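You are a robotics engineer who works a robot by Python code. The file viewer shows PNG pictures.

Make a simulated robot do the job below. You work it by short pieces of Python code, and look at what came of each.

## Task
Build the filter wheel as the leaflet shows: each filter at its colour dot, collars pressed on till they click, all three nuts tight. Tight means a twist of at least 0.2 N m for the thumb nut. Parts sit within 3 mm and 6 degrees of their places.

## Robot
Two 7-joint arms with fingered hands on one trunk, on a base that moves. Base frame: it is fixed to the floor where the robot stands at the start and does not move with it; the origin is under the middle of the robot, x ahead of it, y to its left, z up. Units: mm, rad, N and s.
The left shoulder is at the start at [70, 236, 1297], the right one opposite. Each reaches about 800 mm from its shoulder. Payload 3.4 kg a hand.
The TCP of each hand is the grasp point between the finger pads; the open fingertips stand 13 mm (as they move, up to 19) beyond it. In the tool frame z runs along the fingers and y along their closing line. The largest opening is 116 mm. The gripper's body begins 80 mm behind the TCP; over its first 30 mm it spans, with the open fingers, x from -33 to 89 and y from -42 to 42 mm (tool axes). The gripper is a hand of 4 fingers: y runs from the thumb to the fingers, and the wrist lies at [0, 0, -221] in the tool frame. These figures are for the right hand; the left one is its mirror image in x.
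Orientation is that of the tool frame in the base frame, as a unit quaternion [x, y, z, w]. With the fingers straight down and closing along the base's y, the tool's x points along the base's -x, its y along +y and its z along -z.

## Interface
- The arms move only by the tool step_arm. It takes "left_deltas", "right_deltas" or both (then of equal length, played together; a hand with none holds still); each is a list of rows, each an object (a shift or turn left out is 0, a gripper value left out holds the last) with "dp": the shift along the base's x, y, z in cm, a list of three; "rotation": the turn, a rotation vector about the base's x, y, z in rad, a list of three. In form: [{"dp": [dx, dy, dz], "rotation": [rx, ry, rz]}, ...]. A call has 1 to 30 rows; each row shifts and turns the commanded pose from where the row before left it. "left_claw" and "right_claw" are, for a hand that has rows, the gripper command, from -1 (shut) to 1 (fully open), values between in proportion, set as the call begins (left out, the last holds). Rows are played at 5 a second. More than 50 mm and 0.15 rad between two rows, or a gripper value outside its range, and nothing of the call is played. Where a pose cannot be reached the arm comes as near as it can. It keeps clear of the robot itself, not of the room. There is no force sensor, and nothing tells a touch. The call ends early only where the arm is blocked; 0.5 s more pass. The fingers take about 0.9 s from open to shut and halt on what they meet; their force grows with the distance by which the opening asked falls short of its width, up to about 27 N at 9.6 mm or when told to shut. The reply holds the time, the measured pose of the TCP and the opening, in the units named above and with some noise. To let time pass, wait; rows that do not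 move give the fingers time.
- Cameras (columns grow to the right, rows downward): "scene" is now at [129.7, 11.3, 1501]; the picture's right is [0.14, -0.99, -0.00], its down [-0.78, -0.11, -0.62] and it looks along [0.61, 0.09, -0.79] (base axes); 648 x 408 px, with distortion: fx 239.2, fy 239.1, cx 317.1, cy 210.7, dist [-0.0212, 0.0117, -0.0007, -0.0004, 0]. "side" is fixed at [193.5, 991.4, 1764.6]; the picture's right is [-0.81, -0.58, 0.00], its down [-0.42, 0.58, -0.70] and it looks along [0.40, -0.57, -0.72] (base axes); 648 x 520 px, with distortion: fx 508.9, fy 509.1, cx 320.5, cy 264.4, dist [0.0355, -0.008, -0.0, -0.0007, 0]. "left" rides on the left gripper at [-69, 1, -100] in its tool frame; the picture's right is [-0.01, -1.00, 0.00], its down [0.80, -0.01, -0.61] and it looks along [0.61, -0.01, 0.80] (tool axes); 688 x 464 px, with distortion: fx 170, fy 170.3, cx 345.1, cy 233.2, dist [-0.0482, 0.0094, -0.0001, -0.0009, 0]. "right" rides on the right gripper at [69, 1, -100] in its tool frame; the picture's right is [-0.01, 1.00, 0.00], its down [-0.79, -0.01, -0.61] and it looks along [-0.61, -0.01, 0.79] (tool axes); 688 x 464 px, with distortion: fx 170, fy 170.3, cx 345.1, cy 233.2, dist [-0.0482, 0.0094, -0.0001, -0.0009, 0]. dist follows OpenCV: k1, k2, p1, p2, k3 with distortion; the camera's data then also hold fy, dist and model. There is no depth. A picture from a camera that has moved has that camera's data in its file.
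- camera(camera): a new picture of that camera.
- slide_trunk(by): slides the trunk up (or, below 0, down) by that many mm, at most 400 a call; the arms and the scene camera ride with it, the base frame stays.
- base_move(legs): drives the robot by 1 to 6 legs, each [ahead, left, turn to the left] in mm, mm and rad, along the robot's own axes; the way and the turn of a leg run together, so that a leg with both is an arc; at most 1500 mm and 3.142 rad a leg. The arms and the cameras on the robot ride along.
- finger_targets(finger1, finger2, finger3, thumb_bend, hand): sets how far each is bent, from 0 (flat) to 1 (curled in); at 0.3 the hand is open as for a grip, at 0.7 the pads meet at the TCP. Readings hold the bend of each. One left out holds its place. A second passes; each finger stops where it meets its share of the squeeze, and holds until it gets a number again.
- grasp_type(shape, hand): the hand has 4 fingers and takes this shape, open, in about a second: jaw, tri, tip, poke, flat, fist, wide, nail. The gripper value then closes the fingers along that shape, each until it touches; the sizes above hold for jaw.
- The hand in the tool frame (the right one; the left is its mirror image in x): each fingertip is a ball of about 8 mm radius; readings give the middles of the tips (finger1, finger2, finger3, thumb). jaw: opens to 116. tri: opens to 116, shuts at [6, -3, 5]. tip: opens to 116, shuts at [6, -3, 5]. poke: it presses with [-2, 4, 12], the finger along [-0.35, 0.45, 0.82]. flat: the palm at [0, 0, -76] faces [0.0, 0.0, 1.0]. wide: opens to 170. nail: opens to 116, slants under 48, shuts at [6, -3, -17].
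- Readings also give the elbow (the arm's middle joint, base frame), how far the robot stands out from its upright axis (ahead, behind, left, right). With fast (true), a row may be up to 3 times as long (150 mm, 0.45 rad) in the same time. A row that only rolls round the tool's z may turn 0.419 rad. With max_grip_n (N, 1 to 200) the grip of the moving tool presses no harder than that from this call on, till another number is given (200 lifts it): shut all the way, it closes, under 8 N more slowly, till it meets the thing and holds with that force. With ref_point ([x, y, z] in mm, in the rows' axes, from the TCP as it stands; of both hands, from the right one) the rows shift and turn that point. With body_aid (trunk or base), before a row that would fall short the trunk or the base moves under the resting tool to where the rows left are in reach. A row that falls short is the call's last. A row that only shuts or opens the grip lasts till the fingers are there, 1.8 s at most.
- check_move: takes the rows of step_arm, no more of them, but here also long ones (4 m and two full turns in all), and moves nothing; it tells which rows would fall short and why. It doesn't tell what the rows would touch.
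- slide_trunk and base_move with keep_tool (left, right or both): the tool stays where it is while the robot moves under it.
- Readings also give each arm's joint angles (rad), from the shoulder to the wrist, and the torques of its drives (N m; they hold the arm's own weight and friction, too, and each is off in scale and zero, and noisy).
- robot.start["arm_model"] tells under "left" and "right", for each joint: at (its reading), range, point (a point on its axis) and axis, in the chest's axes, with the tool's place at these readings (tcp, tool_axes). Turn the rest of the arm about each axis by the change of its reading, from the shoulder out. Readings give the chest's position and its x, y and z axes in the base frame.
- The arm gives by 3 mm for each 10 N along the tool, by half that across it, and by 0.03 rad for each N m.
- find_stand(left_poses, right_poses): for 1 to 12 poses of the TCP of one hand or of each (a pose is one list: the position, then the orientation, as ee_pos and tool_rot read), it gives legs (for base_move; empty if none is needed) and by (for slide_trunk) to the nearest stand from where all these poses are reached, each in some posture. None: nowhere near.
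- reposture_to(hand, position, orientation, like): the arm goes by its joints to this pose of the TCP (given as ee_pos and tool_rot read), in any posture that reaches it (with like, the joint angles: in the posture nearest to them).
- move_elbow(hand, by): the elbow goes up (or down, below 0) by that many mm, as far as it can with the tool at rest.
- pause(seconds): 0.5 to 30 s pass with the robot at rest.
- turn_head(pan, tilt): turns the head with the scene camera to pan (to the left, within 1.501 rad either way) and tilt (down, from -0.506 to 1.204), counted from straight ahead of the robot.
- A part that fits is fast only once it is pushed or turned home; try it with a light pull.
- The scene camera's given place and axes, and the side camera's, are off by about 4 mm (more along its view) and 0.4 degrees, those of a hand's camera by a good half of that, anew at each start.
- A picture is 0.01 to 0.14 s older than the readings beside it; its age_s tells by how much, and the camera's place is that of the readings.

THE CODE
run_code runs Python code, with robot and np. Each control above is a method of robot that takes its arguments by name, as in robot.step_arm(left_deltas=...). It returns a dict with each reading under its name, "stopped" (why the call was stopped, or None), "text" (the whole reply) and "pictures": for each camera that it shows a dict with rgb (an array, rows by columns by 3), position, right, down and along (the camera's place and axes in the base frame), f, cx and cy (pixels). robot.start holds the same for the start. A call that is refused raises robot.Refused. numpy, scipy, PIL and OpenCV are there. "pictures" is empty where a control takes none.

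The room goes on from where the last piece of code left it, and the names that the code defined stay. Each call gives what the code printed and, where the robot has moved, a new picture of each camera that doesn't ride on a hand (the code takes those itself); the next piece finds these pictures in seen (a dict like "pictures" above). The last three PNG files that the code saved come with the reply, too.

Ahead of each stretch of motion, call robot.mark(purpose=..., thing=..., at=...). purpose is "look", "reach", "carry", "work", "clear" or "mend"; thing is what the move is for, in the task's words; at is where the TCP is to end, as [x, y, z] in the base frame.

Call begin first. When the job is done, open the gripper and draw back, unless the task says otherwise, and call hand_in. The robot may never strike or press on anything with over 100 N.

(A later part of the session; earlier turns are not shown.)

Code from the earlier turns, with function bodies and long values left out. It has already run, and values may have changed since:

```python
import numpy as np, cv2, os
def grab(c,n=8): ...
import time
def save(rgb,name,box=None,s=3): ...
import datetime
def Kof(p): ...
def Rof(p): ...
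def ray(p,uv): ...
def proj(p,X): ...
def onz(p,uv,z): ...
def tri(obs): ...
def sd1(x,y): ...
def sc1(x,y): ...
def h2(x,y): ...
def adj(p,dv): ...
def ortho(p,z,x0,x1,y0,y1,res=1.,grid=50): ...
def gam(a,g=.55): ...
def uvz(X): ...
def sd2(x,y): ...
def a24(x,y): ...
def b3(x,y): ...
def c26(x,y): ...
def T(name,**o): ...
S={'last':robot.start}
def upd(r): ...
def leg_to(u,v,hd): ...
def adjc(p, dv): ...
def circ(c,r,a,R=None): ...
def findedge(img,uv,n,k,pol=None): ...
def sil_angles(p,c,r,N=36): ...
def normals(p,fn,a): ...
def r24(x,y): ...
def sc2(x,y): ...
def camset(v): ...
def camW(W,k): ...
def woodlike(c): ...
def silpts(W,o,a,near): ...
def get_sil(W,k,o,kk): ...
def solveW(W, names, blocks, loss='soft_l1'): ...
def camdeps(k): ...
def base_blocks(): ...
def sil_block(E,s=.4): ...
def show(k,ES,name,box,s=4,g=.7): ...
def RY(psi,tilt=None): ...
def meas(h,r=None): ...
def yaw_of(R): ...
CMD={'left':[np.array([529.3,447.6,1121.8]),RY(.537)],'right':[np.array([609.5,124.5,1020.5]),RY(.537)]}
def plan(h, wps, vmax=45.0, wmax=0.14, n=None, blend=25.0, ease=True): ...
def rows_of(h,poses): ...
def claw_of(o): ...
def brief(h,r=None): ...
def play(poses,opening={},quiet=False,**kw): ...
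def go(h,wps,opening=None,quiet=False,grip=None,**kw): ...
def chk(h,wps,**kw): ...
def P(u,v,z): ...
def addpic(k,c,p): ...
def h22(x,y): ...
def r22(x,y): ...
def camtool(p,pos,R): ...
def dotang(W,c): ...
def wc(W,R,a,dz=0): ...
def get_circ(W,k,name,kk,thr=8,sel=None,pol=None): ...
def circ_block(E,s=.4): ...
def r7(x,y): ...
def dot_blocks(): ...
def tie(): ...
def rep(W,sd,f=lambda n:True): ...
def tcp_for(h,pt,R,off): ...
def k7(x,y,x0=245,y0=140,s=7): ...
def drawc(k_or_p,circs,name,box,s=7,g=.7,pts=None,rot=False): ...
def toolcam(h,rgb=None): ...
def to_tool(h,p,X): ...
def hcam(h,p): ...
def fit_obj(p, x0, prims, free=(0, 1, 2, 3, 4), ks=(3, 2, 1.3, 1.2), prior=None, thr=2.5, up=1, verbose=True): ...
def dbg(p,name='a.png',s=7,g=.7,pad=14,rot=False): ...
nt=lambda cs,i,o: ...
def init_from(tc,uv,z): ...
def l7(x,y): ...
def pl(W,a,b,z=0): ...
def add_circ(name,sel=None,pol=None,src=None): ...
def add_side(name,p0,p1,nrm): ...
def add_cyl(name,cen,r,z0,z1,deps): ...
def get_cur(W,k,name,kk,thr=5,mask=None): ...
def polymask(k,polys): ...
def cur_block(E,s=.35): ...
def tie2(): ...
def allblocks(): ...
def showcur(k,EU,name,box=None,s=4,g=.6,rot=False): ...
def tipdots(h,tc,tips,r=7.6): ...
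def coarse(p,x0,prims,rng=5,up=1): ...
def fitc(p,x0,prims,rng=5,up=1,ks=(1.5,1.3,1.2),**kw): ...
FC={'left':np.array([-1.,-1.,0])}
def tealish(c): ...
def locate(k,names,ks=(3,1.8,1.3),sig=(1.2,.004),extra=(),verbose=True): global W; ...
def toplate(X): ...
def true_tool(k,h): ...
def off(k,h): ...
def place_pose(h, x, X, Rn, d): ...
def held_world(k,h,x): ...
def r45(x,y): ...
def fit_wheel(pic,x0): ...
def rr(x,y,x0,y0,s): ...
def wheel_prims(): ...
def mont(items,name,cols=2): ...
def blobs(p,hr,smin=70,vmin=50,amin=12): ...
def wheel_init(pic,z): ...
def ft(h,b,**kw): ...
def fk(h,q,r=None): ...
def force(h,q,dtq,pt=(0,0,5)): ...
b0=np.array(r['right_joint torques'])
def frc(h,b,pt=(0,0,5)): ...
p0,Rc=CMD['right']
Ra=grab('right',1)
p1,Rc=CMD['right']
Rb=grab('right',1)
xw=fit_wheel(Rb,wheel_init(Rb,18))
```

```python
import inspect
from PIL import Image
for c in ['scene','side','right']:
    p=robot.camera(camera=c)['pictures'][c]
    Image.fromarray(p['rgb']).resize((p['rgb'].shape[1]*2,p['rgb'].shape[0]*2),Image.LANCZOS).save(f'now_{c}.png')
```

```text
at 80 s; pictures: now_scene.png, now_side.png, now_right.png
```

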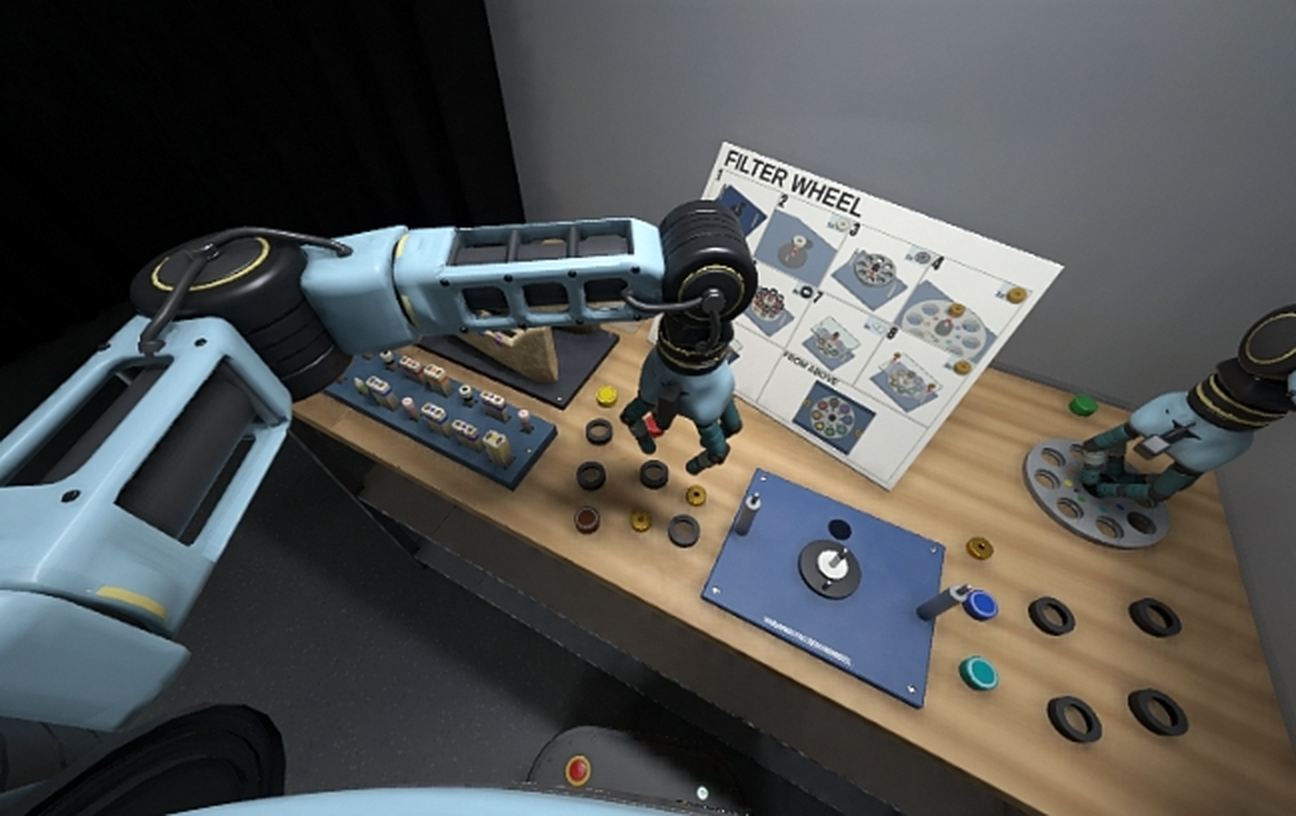

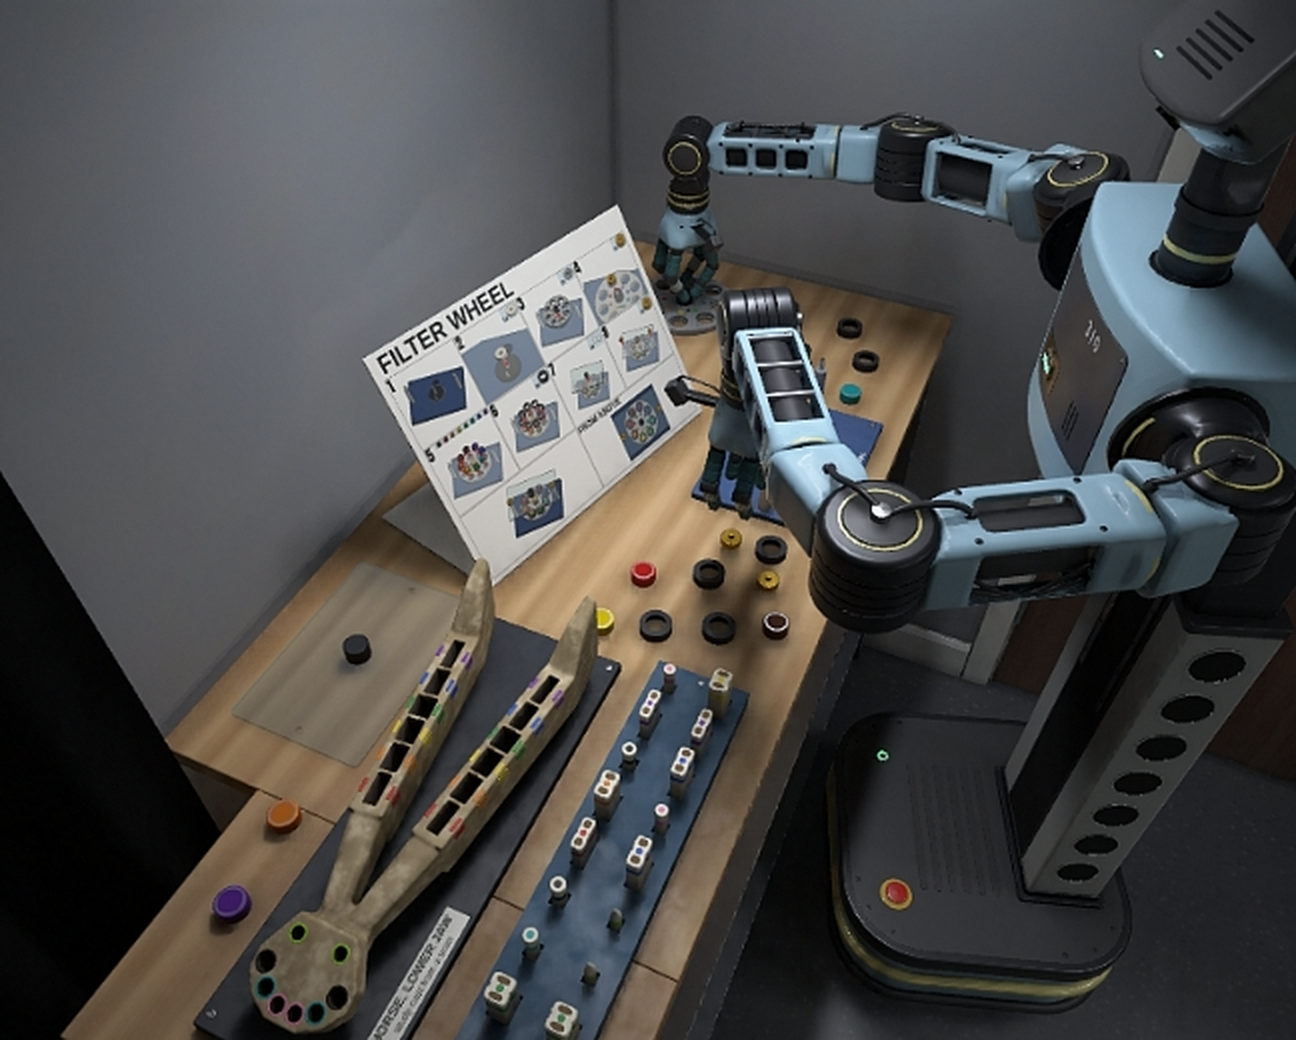

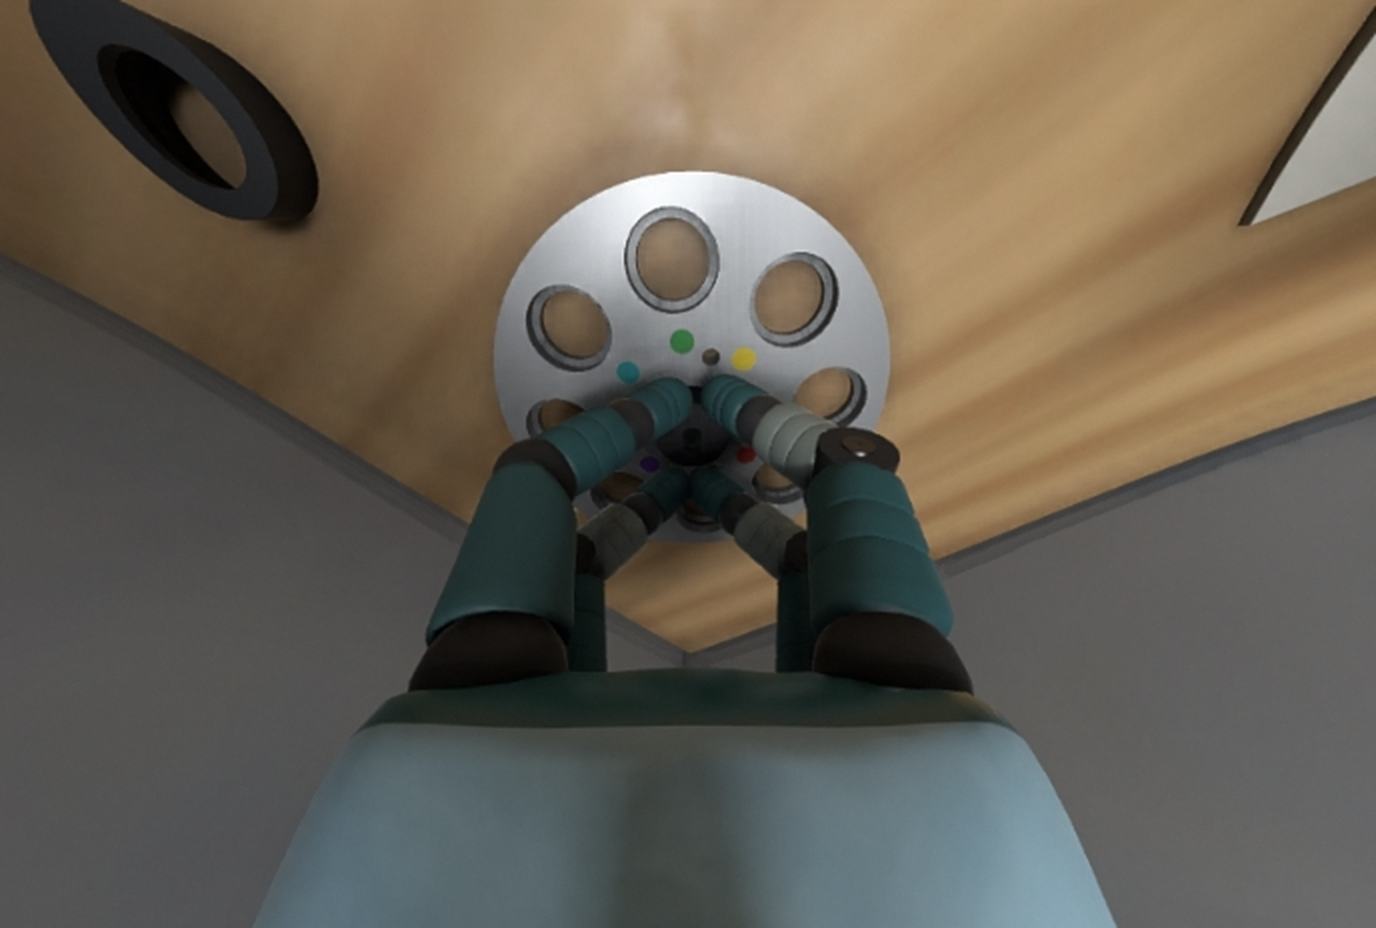

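```python
r=robot.camera(camera='right');print(r['text'])
print([k for k in S.keys()])
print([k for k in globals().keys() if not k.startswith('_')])
p=grab('right',12);save(gam(p['rgb'],.6),'a.png',(270,160,420,280),9)
p=grab('left',12);save(gam(p['rgb'],.6),'b.png',(170,130,520,400),4)
```

```text
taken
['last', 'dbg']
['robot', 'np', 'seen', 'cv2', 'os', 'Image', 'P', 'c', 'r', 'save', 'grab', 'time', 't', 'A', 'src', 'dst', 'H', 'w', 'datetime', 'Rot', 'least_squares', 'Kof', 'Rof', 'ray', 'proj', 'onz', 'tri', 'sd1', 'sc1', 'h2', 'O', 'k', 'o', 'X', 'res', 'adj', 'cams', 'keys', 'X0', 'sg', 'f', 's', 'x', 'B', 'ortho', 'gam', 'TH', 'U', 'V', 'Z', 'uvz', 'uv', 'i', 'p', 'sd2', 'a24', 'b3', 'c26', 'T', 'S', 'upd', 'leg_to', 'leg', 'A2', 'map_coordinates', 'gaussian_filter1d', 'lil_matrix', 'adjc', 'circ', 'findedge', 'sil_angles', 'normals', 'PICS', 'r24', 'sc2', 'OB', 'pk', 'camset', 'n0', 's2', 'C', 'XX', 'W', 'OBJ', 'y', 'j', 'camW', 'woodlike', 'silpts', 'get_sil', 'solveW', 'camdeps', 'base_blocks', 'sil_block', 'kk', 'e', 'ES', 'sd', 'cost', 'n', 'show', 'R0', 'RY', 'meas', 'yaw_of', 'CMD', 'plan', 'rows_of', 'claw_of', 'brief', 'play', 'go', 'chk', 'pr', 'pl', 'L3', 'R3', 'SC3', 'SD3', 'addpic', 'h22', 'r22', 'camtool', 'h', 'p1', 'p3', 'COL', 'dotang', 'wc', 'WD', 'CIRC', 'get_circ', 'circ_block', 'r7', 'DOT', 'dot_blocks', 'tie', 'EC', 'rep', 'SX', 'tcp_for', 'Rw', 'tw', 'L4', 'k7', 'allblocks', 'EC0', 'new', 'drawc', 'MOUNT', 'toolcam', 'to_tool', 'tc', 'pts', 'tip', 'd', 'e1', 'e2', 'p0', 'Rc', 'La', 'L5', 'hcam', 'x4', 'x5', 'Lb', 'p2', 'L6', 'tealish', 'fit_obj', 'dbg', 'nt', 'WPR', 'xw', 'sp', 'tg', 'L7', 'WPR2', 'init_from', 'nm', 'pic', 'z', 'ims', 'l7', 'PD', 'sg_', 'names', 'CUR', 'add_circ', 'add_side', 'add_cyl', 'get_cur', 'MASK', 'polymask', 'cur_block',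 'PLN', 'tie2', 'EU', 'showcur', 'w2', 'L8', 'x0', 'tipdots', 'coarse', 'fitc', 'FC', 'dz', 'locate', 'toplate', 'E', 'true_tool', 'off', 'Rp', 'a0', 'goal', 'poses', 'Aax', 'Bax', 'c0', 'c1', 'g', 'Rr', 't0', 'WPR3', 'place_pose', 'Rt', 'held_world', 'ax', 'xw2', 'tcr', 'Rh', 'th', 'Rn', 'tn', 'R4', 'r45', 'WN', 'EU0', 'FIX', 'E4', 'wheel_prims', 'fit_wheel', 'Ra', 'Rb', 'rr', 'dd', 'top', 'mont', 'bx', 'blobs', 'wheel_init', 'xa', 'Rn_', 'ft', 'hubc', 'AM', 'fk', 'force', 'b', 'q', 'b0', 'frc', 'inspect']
at 80 s; pictures: a.png, b.png
```

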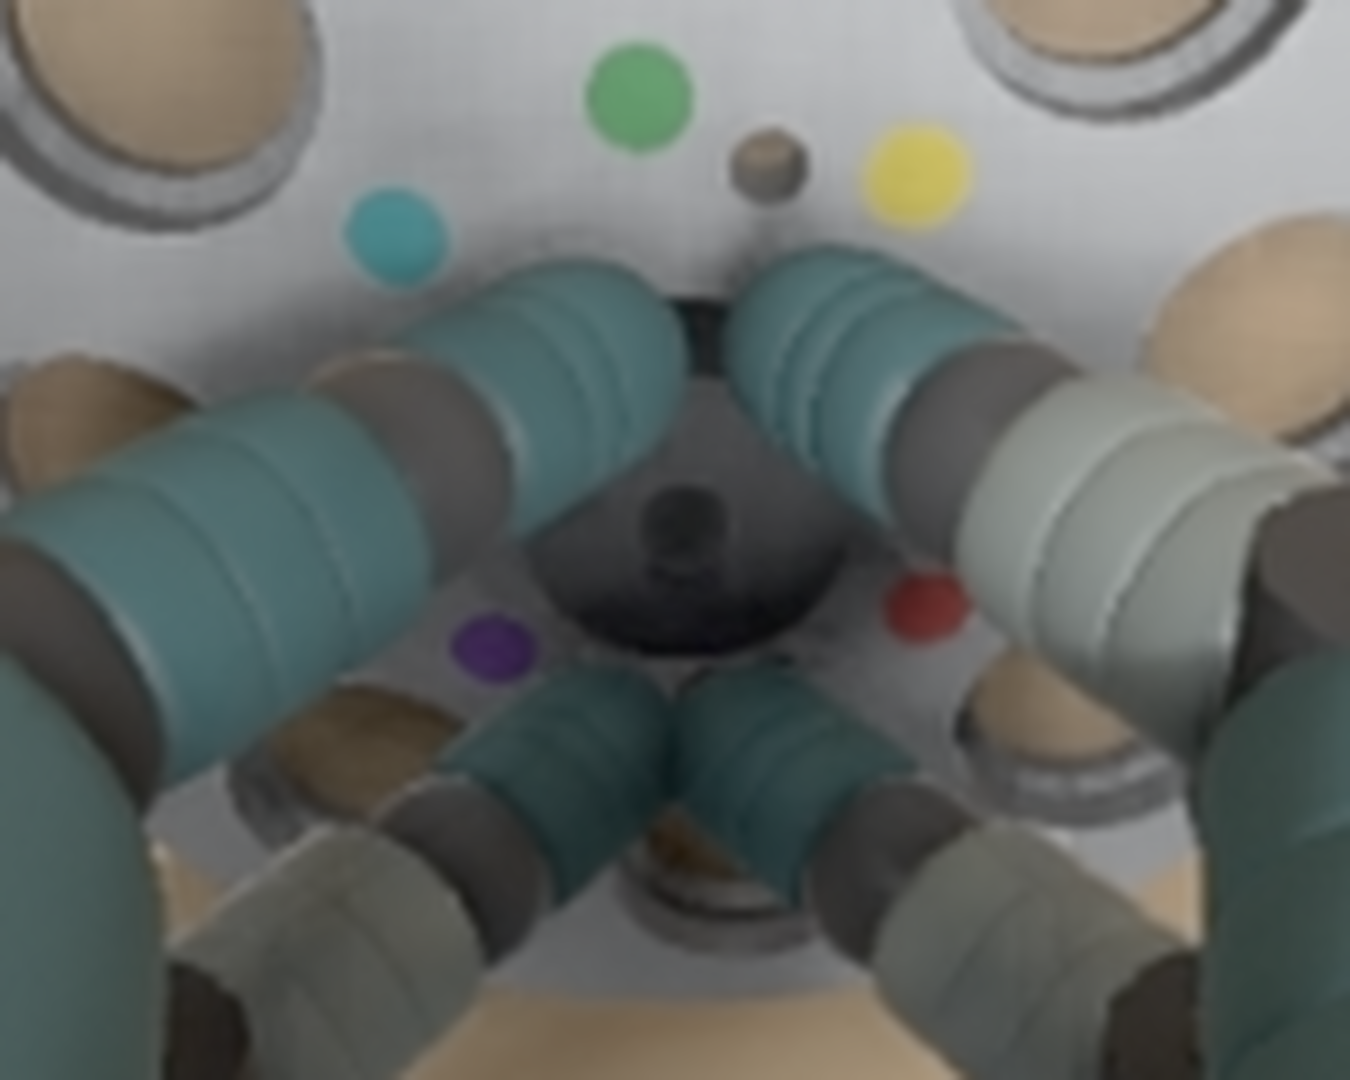

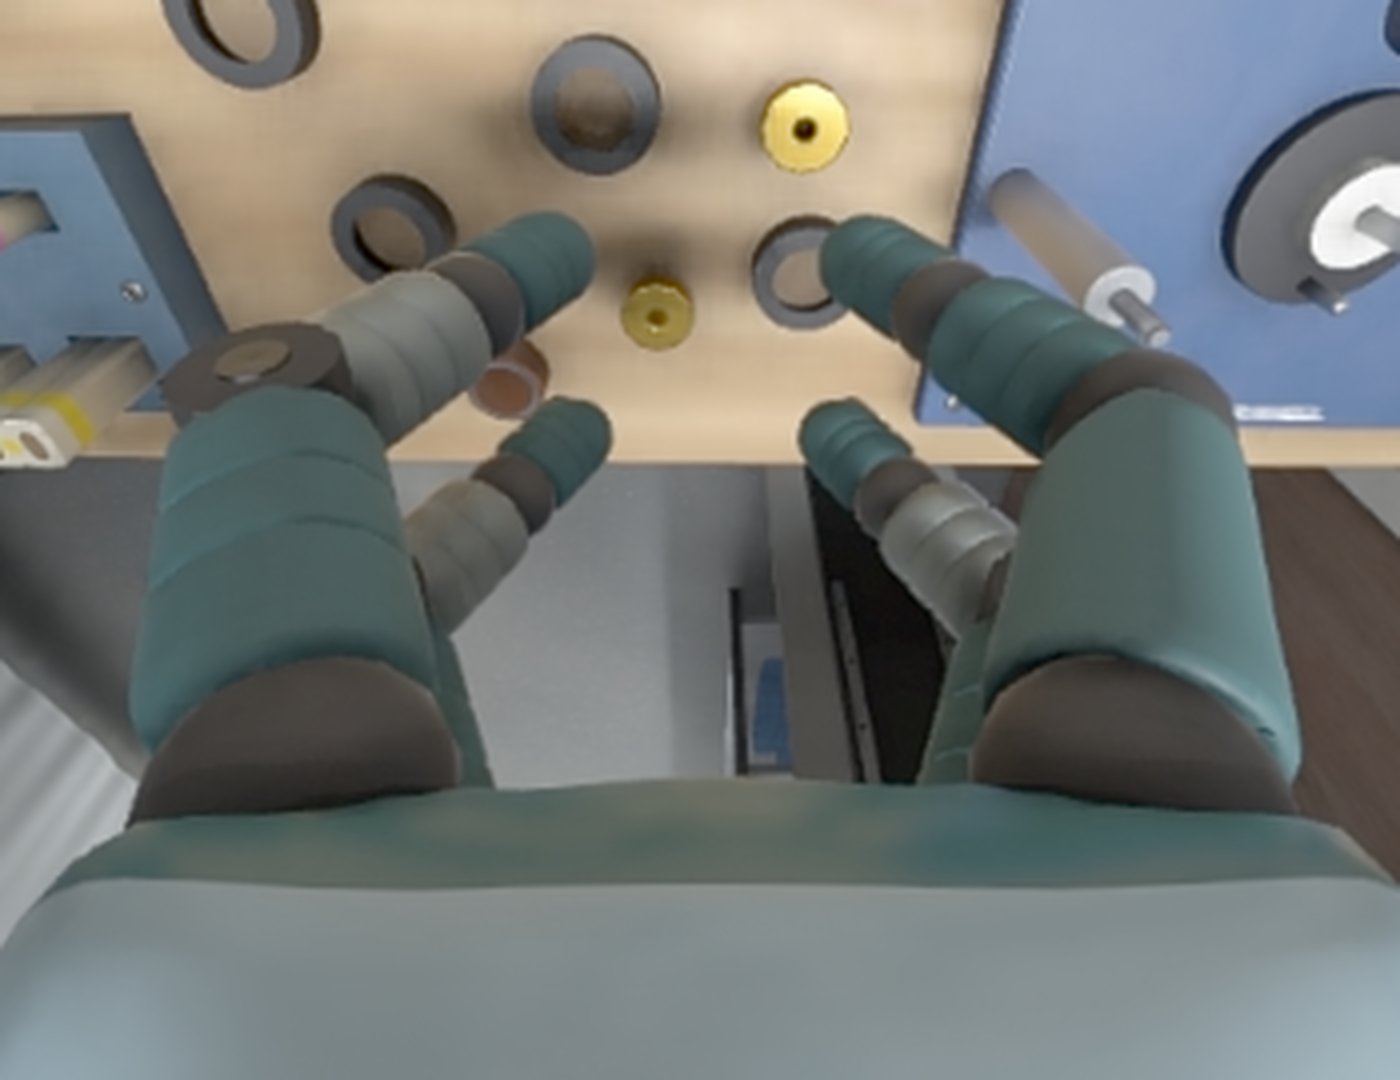

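```python
print(S['last']['text'])
print({k:v for k,v in robot.camera(camera='right').items() if k!='pictures'})
print(robot.start['text'][:3000])
```

```text
clock: 80.1
left_ee_pos: [577.1, 256.6, 974.6]
left_tool_rot: [-0.094, 0.996, 0.002, 0.0]
left_opening: 36.3
left_shape: jaw
left_bend: [0.57, 0.58, 0.58, 0.57]
left_fingertips: [[-18.9, 26.1, 5.1], [19.0, 26.4, 3.8], [19.0, -26.5, 5.2], [-18.6, -26.8, 5.4]]
left_joint angles: [1.52, 0.333, -1.524, 1.696, -1.62, 1.611, -0.557]
left_joint torques: [13.19, -0.85, 5.55, 0.11, -0.02, -0.06, 0.03]
left_elbow: [347.2, 457.9, 1188.8]
right_ee_pos: [928.6, -165.1, 887.1]
right_tool_rot: [0.231, 0.973, 0.0, -0.004]
right_opening: 3.7
right_shape: fingers
right_bend: [0.67, 0.71, 0.71, 0.71]
right_fingertips: [[19.3, 11.9, 6.3], [-18.6, 5.8, 3.7], [-18.5, -6.9, 3.7], [19.3, -7.0, 4.2]]
right_joint angles: [1.133, 1.025, -1.114, 0.902, 1.353, -1.494, -0.735]
right_joint torques: [10.33, 3.88, 4.74, 0.3, 0.05, -0.03, -0.1]
right_elbow: [633.6, -248.1, 1140.4]
right joints allow a turn about the tool's z of: [3.665, -2.269]
trunk travel left (down, up): [-704.0, 236.0]
robot x, y, heading: [208.1, 29.6, 0.54]
stands out: [576.0, 263.0, 353.0, 585.0]
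chest position: [213.9, 29.4, 1198.0]
chest axes: [[0.8597, 0.5107, -0.0031], [-0.5107, 0.8597, 0.0015], [0.0034, 0.0003, 1.0]]
head pan, tilt: [0.145, 0.906]
{'stopped': None, 'text': 'taken', 'taken': ''}
clock: 0.0
left_ee_pos: [487.0, 197.9, 1219.7]
left_tool_rot: [0.0, 1.0, 0.0, -0.001]
left_opening: 115.7
left_shape: jaw
left_bend: [0.3, 0.3, 0.3, 0.3]
left_fingertips: [[-19.0, 65.6, 4.6], [19.7, 66.4, 5.5], [18.7, -67.1, 4.2], [-18.5, -66.1, 4.9]]
left_joint angles: [1.6, 0.719, -1.157, 1.611, -1.529, 2.0, -0.665]
left_joint torques: [13.21, -0.26, 5.23, 0.05, -0.01, -0.04, 0.01]
left_elbow: [292.2, 396.5, 1314.8]
right_ee_pos: [391.9, -121.5, 1120.4]
right_tool_rot: [0.0, 1.0, 0.0, -0.001]
right_opening: 115.8
right_shape: jaw
right_bend: [0.3, 0.3, 0.3, 0.3]
right_fingertips: [[18.6, 66.6, 5.0], [-18.4, 65.7, 5.7], [-18.4, -66.2, 5.3], [18.7, -65.9, 5.0]]
right_joint angles: [1.15, 0.644, -0.979, 2.082, 1.419, -2.012, -0.265]
right_joint torques: [9.49, 0.42, 5.42, 0.47, 0.09, 0.06, -0.15]
right_elbow: [289.7, -379.9, 1220.0]
trunk travel left (down, up): [-804.0, 136.0]
robot x, y, heading: [-1.5, 0.9, 0.002]
stands out: [584.0, 263.0, 471.0, 453.0]
chest position: [3.5, 0.2, 1297.6]
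chest axes: [[1.0, 0.0, -0.003], [0.0, 1.0, -0.0002], [0.003, 0.0002, 1.0]]
head pan, tilt: [0.145, 0.906]
at 80 s; pictures: none, as the robot has not moved
```

```python
h='right'
pic=grab(h,8);xw=fit_wheel(pic,wheel_init(pic,25.))
p0,Rc=CMD[h]
d=np.array(xw[:3])-FC[h]
tgt=p0+Rc.apply([d[0],d[1],d[2]-14.2]);print(d,tgt)
robot.mark(purpose='mend',thing='wheel',at=[float(v) for v in tgt])
upd(robot.grasp_type(shape='jaw',hand=h))
r=play({h:[(p0+(tgt-p0)*f,Rc) for f in (0,0,.3,.7,1)]},{h:16})
b0=np.array(r[h+'_joint torques'])
print(list(r['pictures'].keys()))
pic=grab(h,8);xw=fit_wheel(pic,[xw[0]-d[0],xw[1]-d[1],13.7,0,0,xw[5]]);print(np.array(xw[:3])-FC[h])
```

```text
fit [-1.156  1.448 25.012 -0.001 -0.007  0.283] sd [0.017 0.03  0.044 0.001 0.001 0.001] n [27, 28, 39, 41, 19, 38, 20, 81, 24] med px 0.082
[ 1.04399604  0.8981765  25.51151238] [ 928.87971568 -164.59534366  875.68433694]
right t 83.9 pos [ 928.1 -165.1  875.6] err [-0.8 -0.5 -0.1] rerr [0.001 0.006 0.   ] yaw -0.466 open 15.0 
  q [1.114, 1.014, -1.114, 0.887, 1.353, -1.471, -0.737] tq [9.45, 4.04, 4.75, 0.77, 0.08, 0.11, -0.11] 
  elbow [635.5, -247.1, 1138.1] tips [[18.6, 16.2, 4.2], [-20.0, 15.7, 4.5], [-19.1, -15.6, 4.2], [18.0, -16.1, 4.8]] [0.64, 0.64, 0.64, 0.65]
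[]
fit [-1.942  0.97  13.788 -0.001 -0.011  0.282] sd [0.016 0.03  0.042 0.001 0.001 0.001] n [23, 30, 43, 45, 12, 40, 22, 81, 18] med px 0.088
[ 0.25801311  0.42007544 14.28801775]
at 84 s; pictures: scene, side, a.png
```

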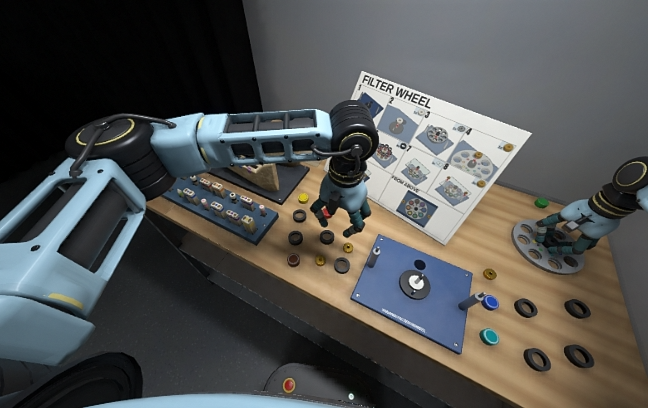

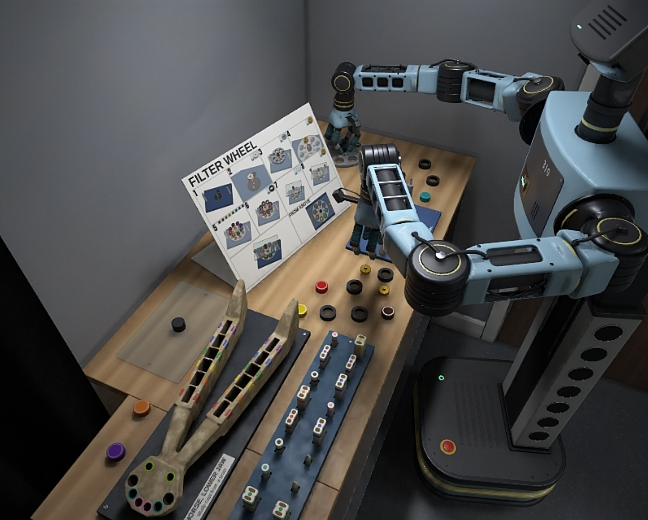

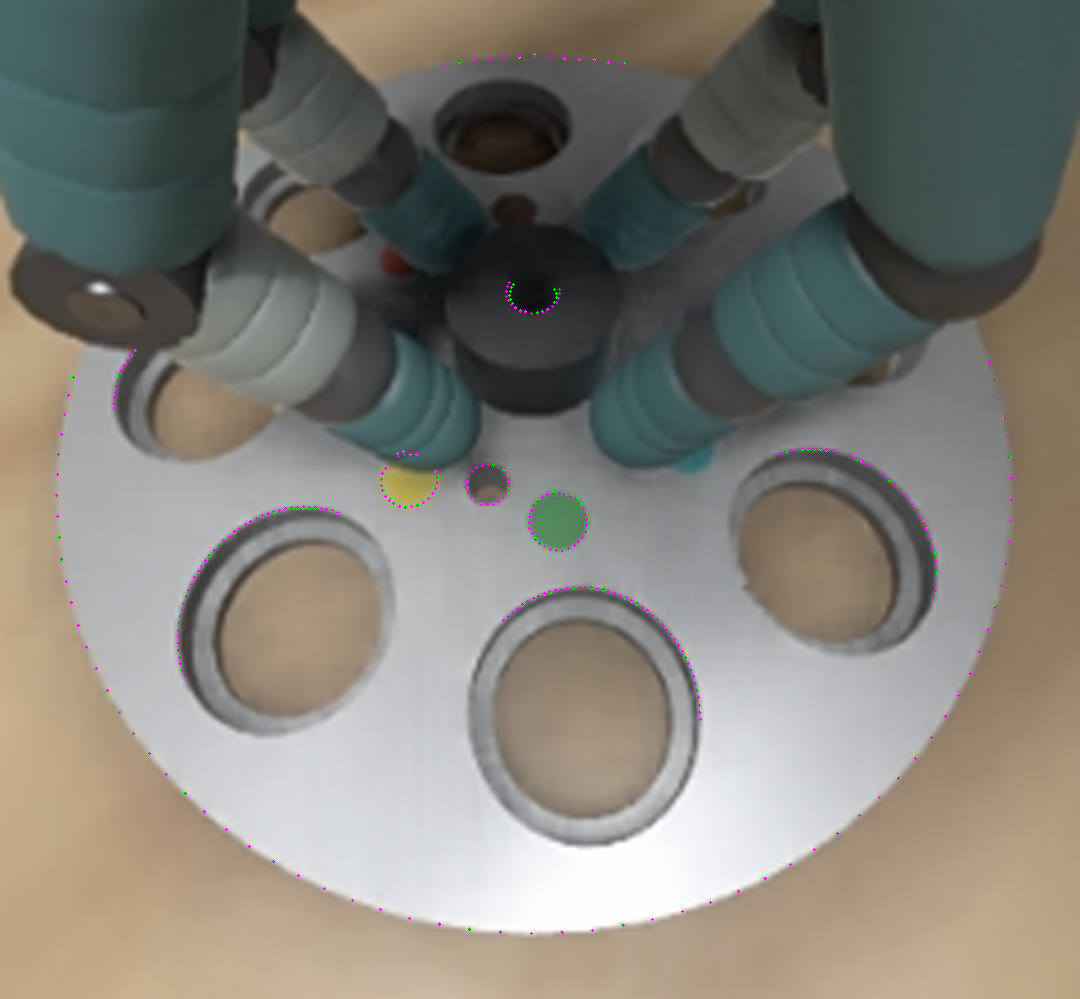

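```python
p0,Rc=CMD[h]
robot.mark(purpose='carry',thing='wheel',at=[float(v) for v in p0+[0,0,8]])
LOG=[]
def snap(h,tag=''):
    t=time.time();p=robot.camera(camera=h)['pictures'][h];LOG.append((tag,t,p));return p
def tips(h):
    r=S['last'];print('t',r['clock'],'open',r[h+'_opening'],'tips',r[h+'_fingertips'],r[h+'_bend'])
r=play({h:[(p0,Rc)]},{h:0},True,max_grip_n=10);r1=r;snap(h,'closed')
ys=np.abs(np.array(r[h+'_fingertips'])[:,1])
r=play({h:[(p0+[0,0,8],Rc)]},{},True);r2=r;t2=time.time()
for i in range(10): snap(h,'up')
r3=upd(robot.pause(seconds=.5));snap(h,'after')
for r in (r1,r2,r3):
    print('t',r['clock'],'open',r[h+'_opening'],'tips',r[h+'_fingertips'],r[h+'_bend'],force(h,r[h+'_joint angles'],np.array(r[h+'_joint torques'])-b0,(0,0,5))[1].round(1))
x=xw.copy()
for tag,t,p in LOG:
    tc=toolcam(h,np.asarray(p['rgb'],np.float32));x=fitc(tc,x,wheel_prims(),up=-1,free=range(6),ks=(2.5,1.6,1.2),thr=4,verbose=False,rng=8)
    print(tag,round(t-t2,2),p.get('age_s'),x.round(3))
save(LOG[1][2]['rgb'],'a.png',(230,70,460,290),5)
```

```text
t 85.2 open 0.2 tips [[19.0, 2.8, 3.1], [-18.4, 3.1, 4.7], [-18.9, -5.0, 3.5], [19.1, -5.5, 5.2]] [0.72, 0.72, 0.71, 0.7] [-0.6 -6.3 -7.8]
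t 86.1 open 0.2 tips [[19.0, 2.8, 3.1], [-19.7, 1.4, 3.0], [-19.3, -6.6, 4.7], [17.5, -4.9, 4.6]] [0.72, 0.73, 0.71, 0.7] [-1.   0.2  0.3]
t 87.5 open 0.2 tips [[19.0, 2.8, 3.1], [-19.7, 1.4, 3.0], [-19.0, -6.0, 3.9], [17.9, -3.4, 3.9]] [0.72, 0.73, 0.71, 0.7] [ 0.5  0.2 -0.2]
closed -5.1 0.037 [-1.611  3.073 15.916 -0.002 -0.008  0.301]
up 0.0 0.027 [-1.479  9.52  21.157  0.014 -0.012  0.335]
up 1.71 0.027 [-1.78   9.763 22.245  0.002 -0.007  0.331]
up 2.98 0.026 [-1.788  9.789 22.239  0.003 -0.007  0.33 ]
up 4.53 0.029 [-1.789  9.792 22.213  0.003 -0.007  0.33 ]
up 6.04 0.019 [-1.787  9.843 22.211  0.003 -0.008  0.33 ]
up 7.3 0.018 [-1.784  9.934 22.237  0.002 -0.008  0.33 ]
up 8.53 0.031 [-1.787  9.933 22.242  0.002 -0.007  0.33 ]
up 10.01 0.021 [-1.792  9.922 22.21   0.002 -0.008  0.33 ]
up 11.31 0.034 [-1.791  9.919 22.187  0.002 -0.008  0.33 ]
up 12.57 0.024 [-1.801  9.914 22.153  0.002 -0.008  0.33 ]
after 15.46 0.045 [-1.807 10.102 22.147  0.002 -0.007  0.33 ]
at 88 s; pictures: scene, side, a.png
```

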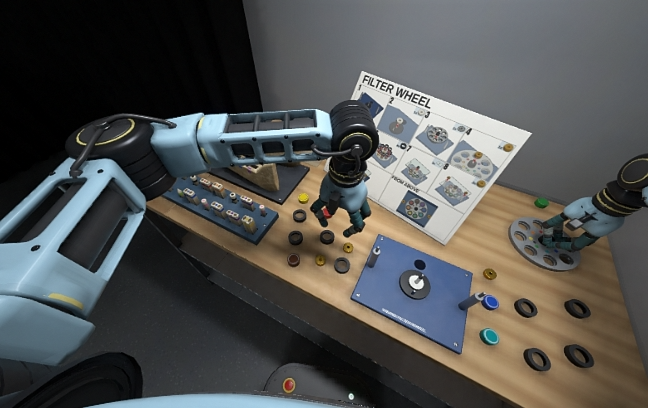

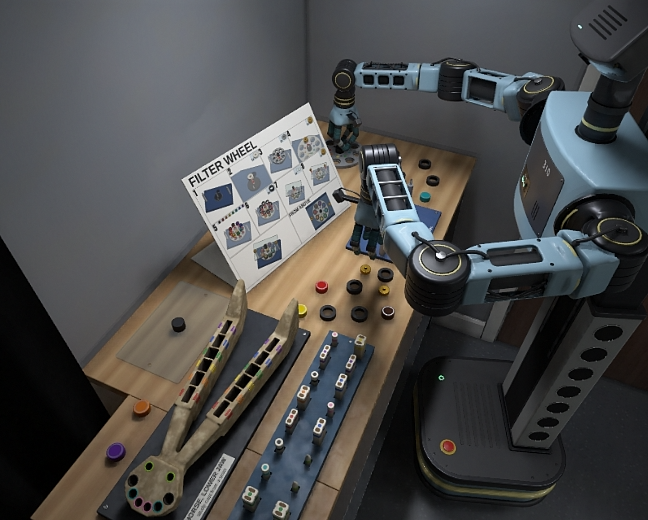

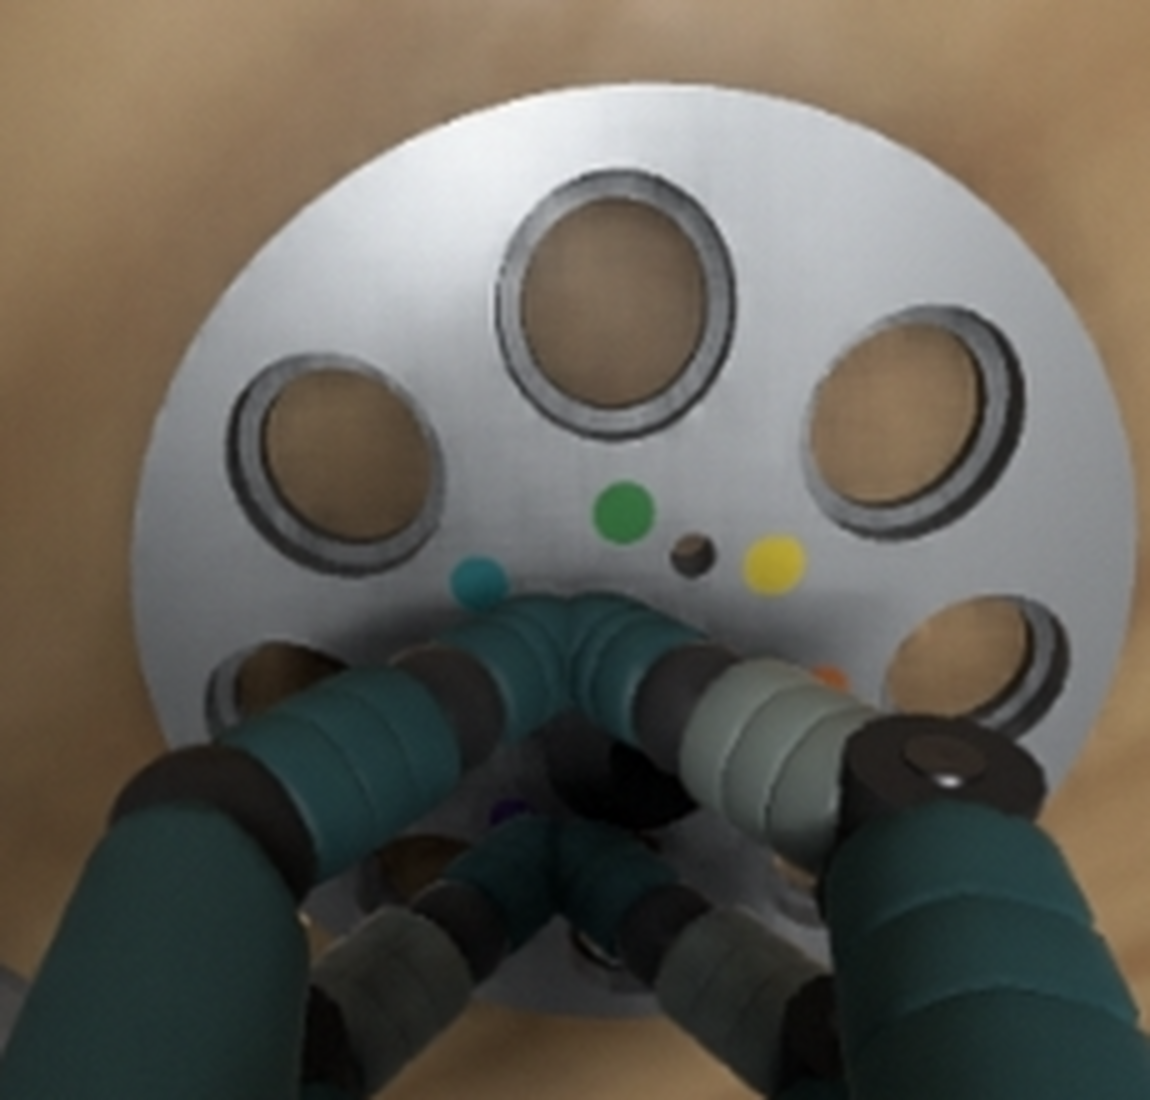

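```python
print(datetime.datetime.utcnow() if hasattr(datetime,'datetime') else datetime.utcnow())
p0,Rc=CMD[h];d=x[:3]-FC[h]
tgt=p0+Rc.apply([d[0],d[1],d[2]-13.9]);print(d,tgt)
robot.mark(purpose='mend',thing='wheel',at=[float(v) for v in tgt])
mid=tgt.copy();mid[2]=p0[2]
r=play({h:[(p0,Rc),(p0+(mid-p0)*.6,Rc),(mid+(tgt-mid)*.4,Rc),(tgt,Rc)]},{h:16},max_grip_n=200)
b0=np.array(r[h+'_joint torques'])
pic=grab(h,4);xw=fit_wheel(pic,[FC[h][0],FC[h][1],13.5,0,0,x[5]]);print(np.array(xw[:3])-FC[h])
```

```text
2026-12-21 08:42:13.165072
[ 0.39333649  9.55180857 22.64669773] [ 932.82303442 -155.88661254  874.93763921]
right t 89.8 pos [ 934.  -156.4  875.5] err [ 1.2 -0.5  0.6] rerr [ 0.003  0.003 -0.002] yaw -0.468 open 16.6 
  q [1.124, 0.981, -1.11, 0.855, 1.337, -1.471, -0.738] tq [9.77, 3.97, 4.59, 0.94, 0.01, 0.15, -0.08] 
  elbow [638.4, -237.1, 1133.5] tips [[19.4, 16.8, 5.4], [-18.5, 17.5, 5.0], [-18.7, -15.5, 3.7], [17.8, -15.9, 4.2]] [0.64, 0.64, 0.64, 0.64]
fit [-1.599  2.132 13.302  0.002 -0.008  0.328] sd [0.015 0.025 0.038 0.001 0.001 0.001] n [26, 30, 42, 46, 10, 41, 22, 80, 29] med px 0.089
[ 0.60100415  1.58189215 13.80233179]
at 90 s; pictures: scene, side, a.png
```

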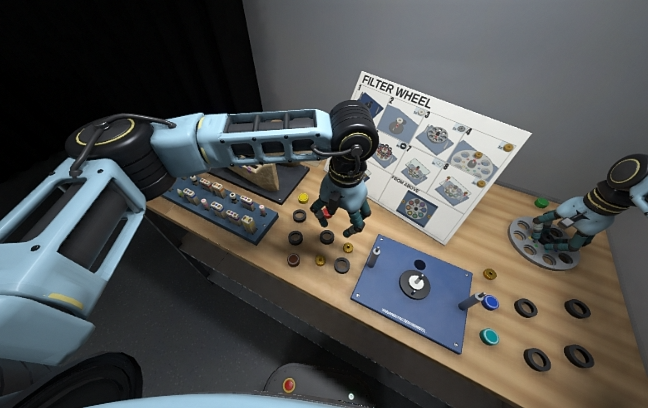

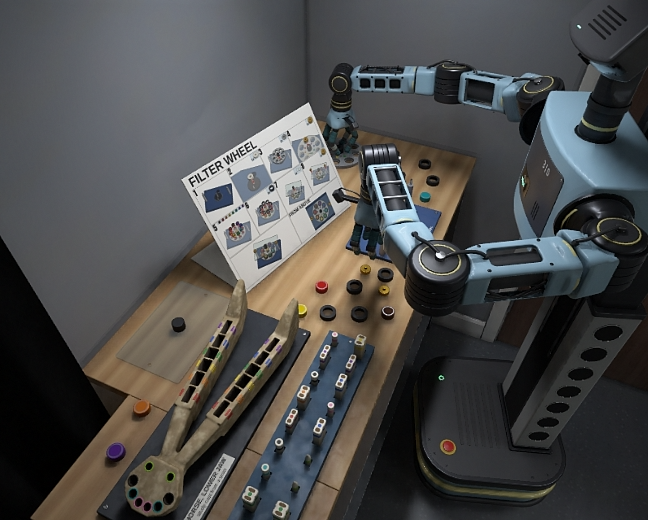

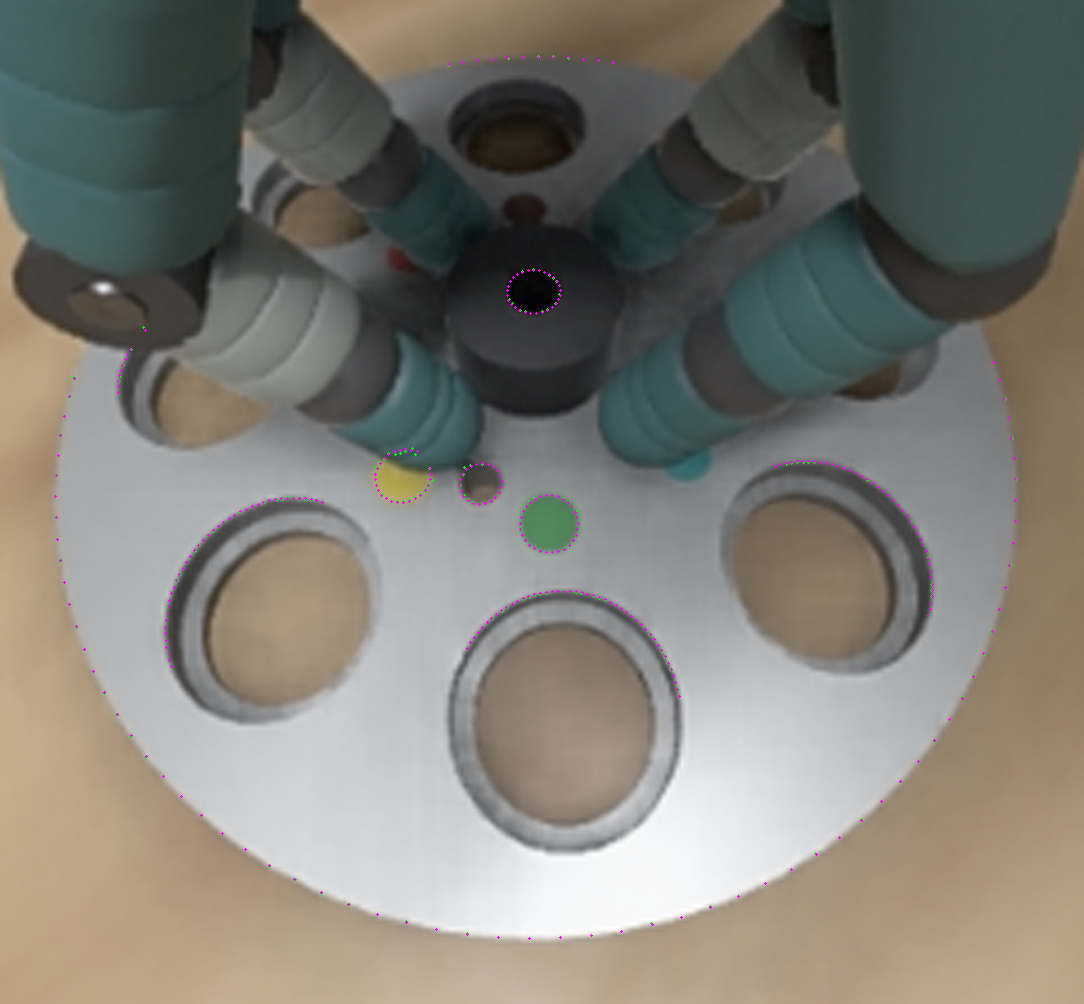

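```python
p0,Rc=CMD[h];d=np.array(xw[:3])-FC[h]
p1=p0+Rc.apply([d[0],d[1]*.8,0])
LOG=[]
def rep(h,r,b=None):
    print('t',r['clock'],'open',r[h+'_opening'],'tips',r[h+'_fingertips'],r[h+'_bend'],'' if b is None else force(h,r[h+'_joint angles'],np.array(r[h+'_joint torques'])-b,(0,0,5))[1].round(1))
def wlog(x):
    for tag,t,p in LOG:
        tc=toolcam(h,np.asarray(p['rgb'],np.float32));x=fitc(tc,x,wheel_prims(),up=-1,free=range(6),ks=(2.5,1.6,1.2),thr=4,verbose=False,rng=8)
        print(tag,p.get('age_s'),x.round(3))
    return x
r1=play({h:[(p1,Rc),(p1,Rc)]},{h:1.0},True)
for i in range(6): snap(h,'closed')
rep(h,r1,b0);x=wlog(xw.copy())
tc=toolcam(h,LOG[-1][2]['rgb']);tp=[np.array(t)+FC[h] for t in r1[h+'_fingertips']]
drawc(tc,[],'a.png',(280,150,410,260),s=10,pts=tipdots(h,tc,tp,8))
```

```text
t 90.8 open 0.0 tips [[19.3, 7.1, 4.8], [-19.1, 6.8, 4.7], [-19.4, -7.1, 4.6], [17.5, -7.4, 4.6]] [0.71, 0.7, 0.7, 0.7] [-1.6  0.7  1.3]
closed 0.049 [-2.059  1.384 13.003  0.002 -0.008  0.329]
closed 0.049 [-2.057  1.385 13.004  0.002 -0.007  0.329]
closed 0.049 [-2.055  1.383 13.007  0.001 -0.008  0.329]
closed 0.049 [-2.055  1.389 13.009  0.002 -0.008  0.329]
closed 0.049 [-2.059  1.387 13.02   0.001 -0.007  0.328]
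closed 0.049 [-2.057  1.393 13.01   0.002 -0.008  0.329]
at 91 s; pictures: scene, side, a.png
```

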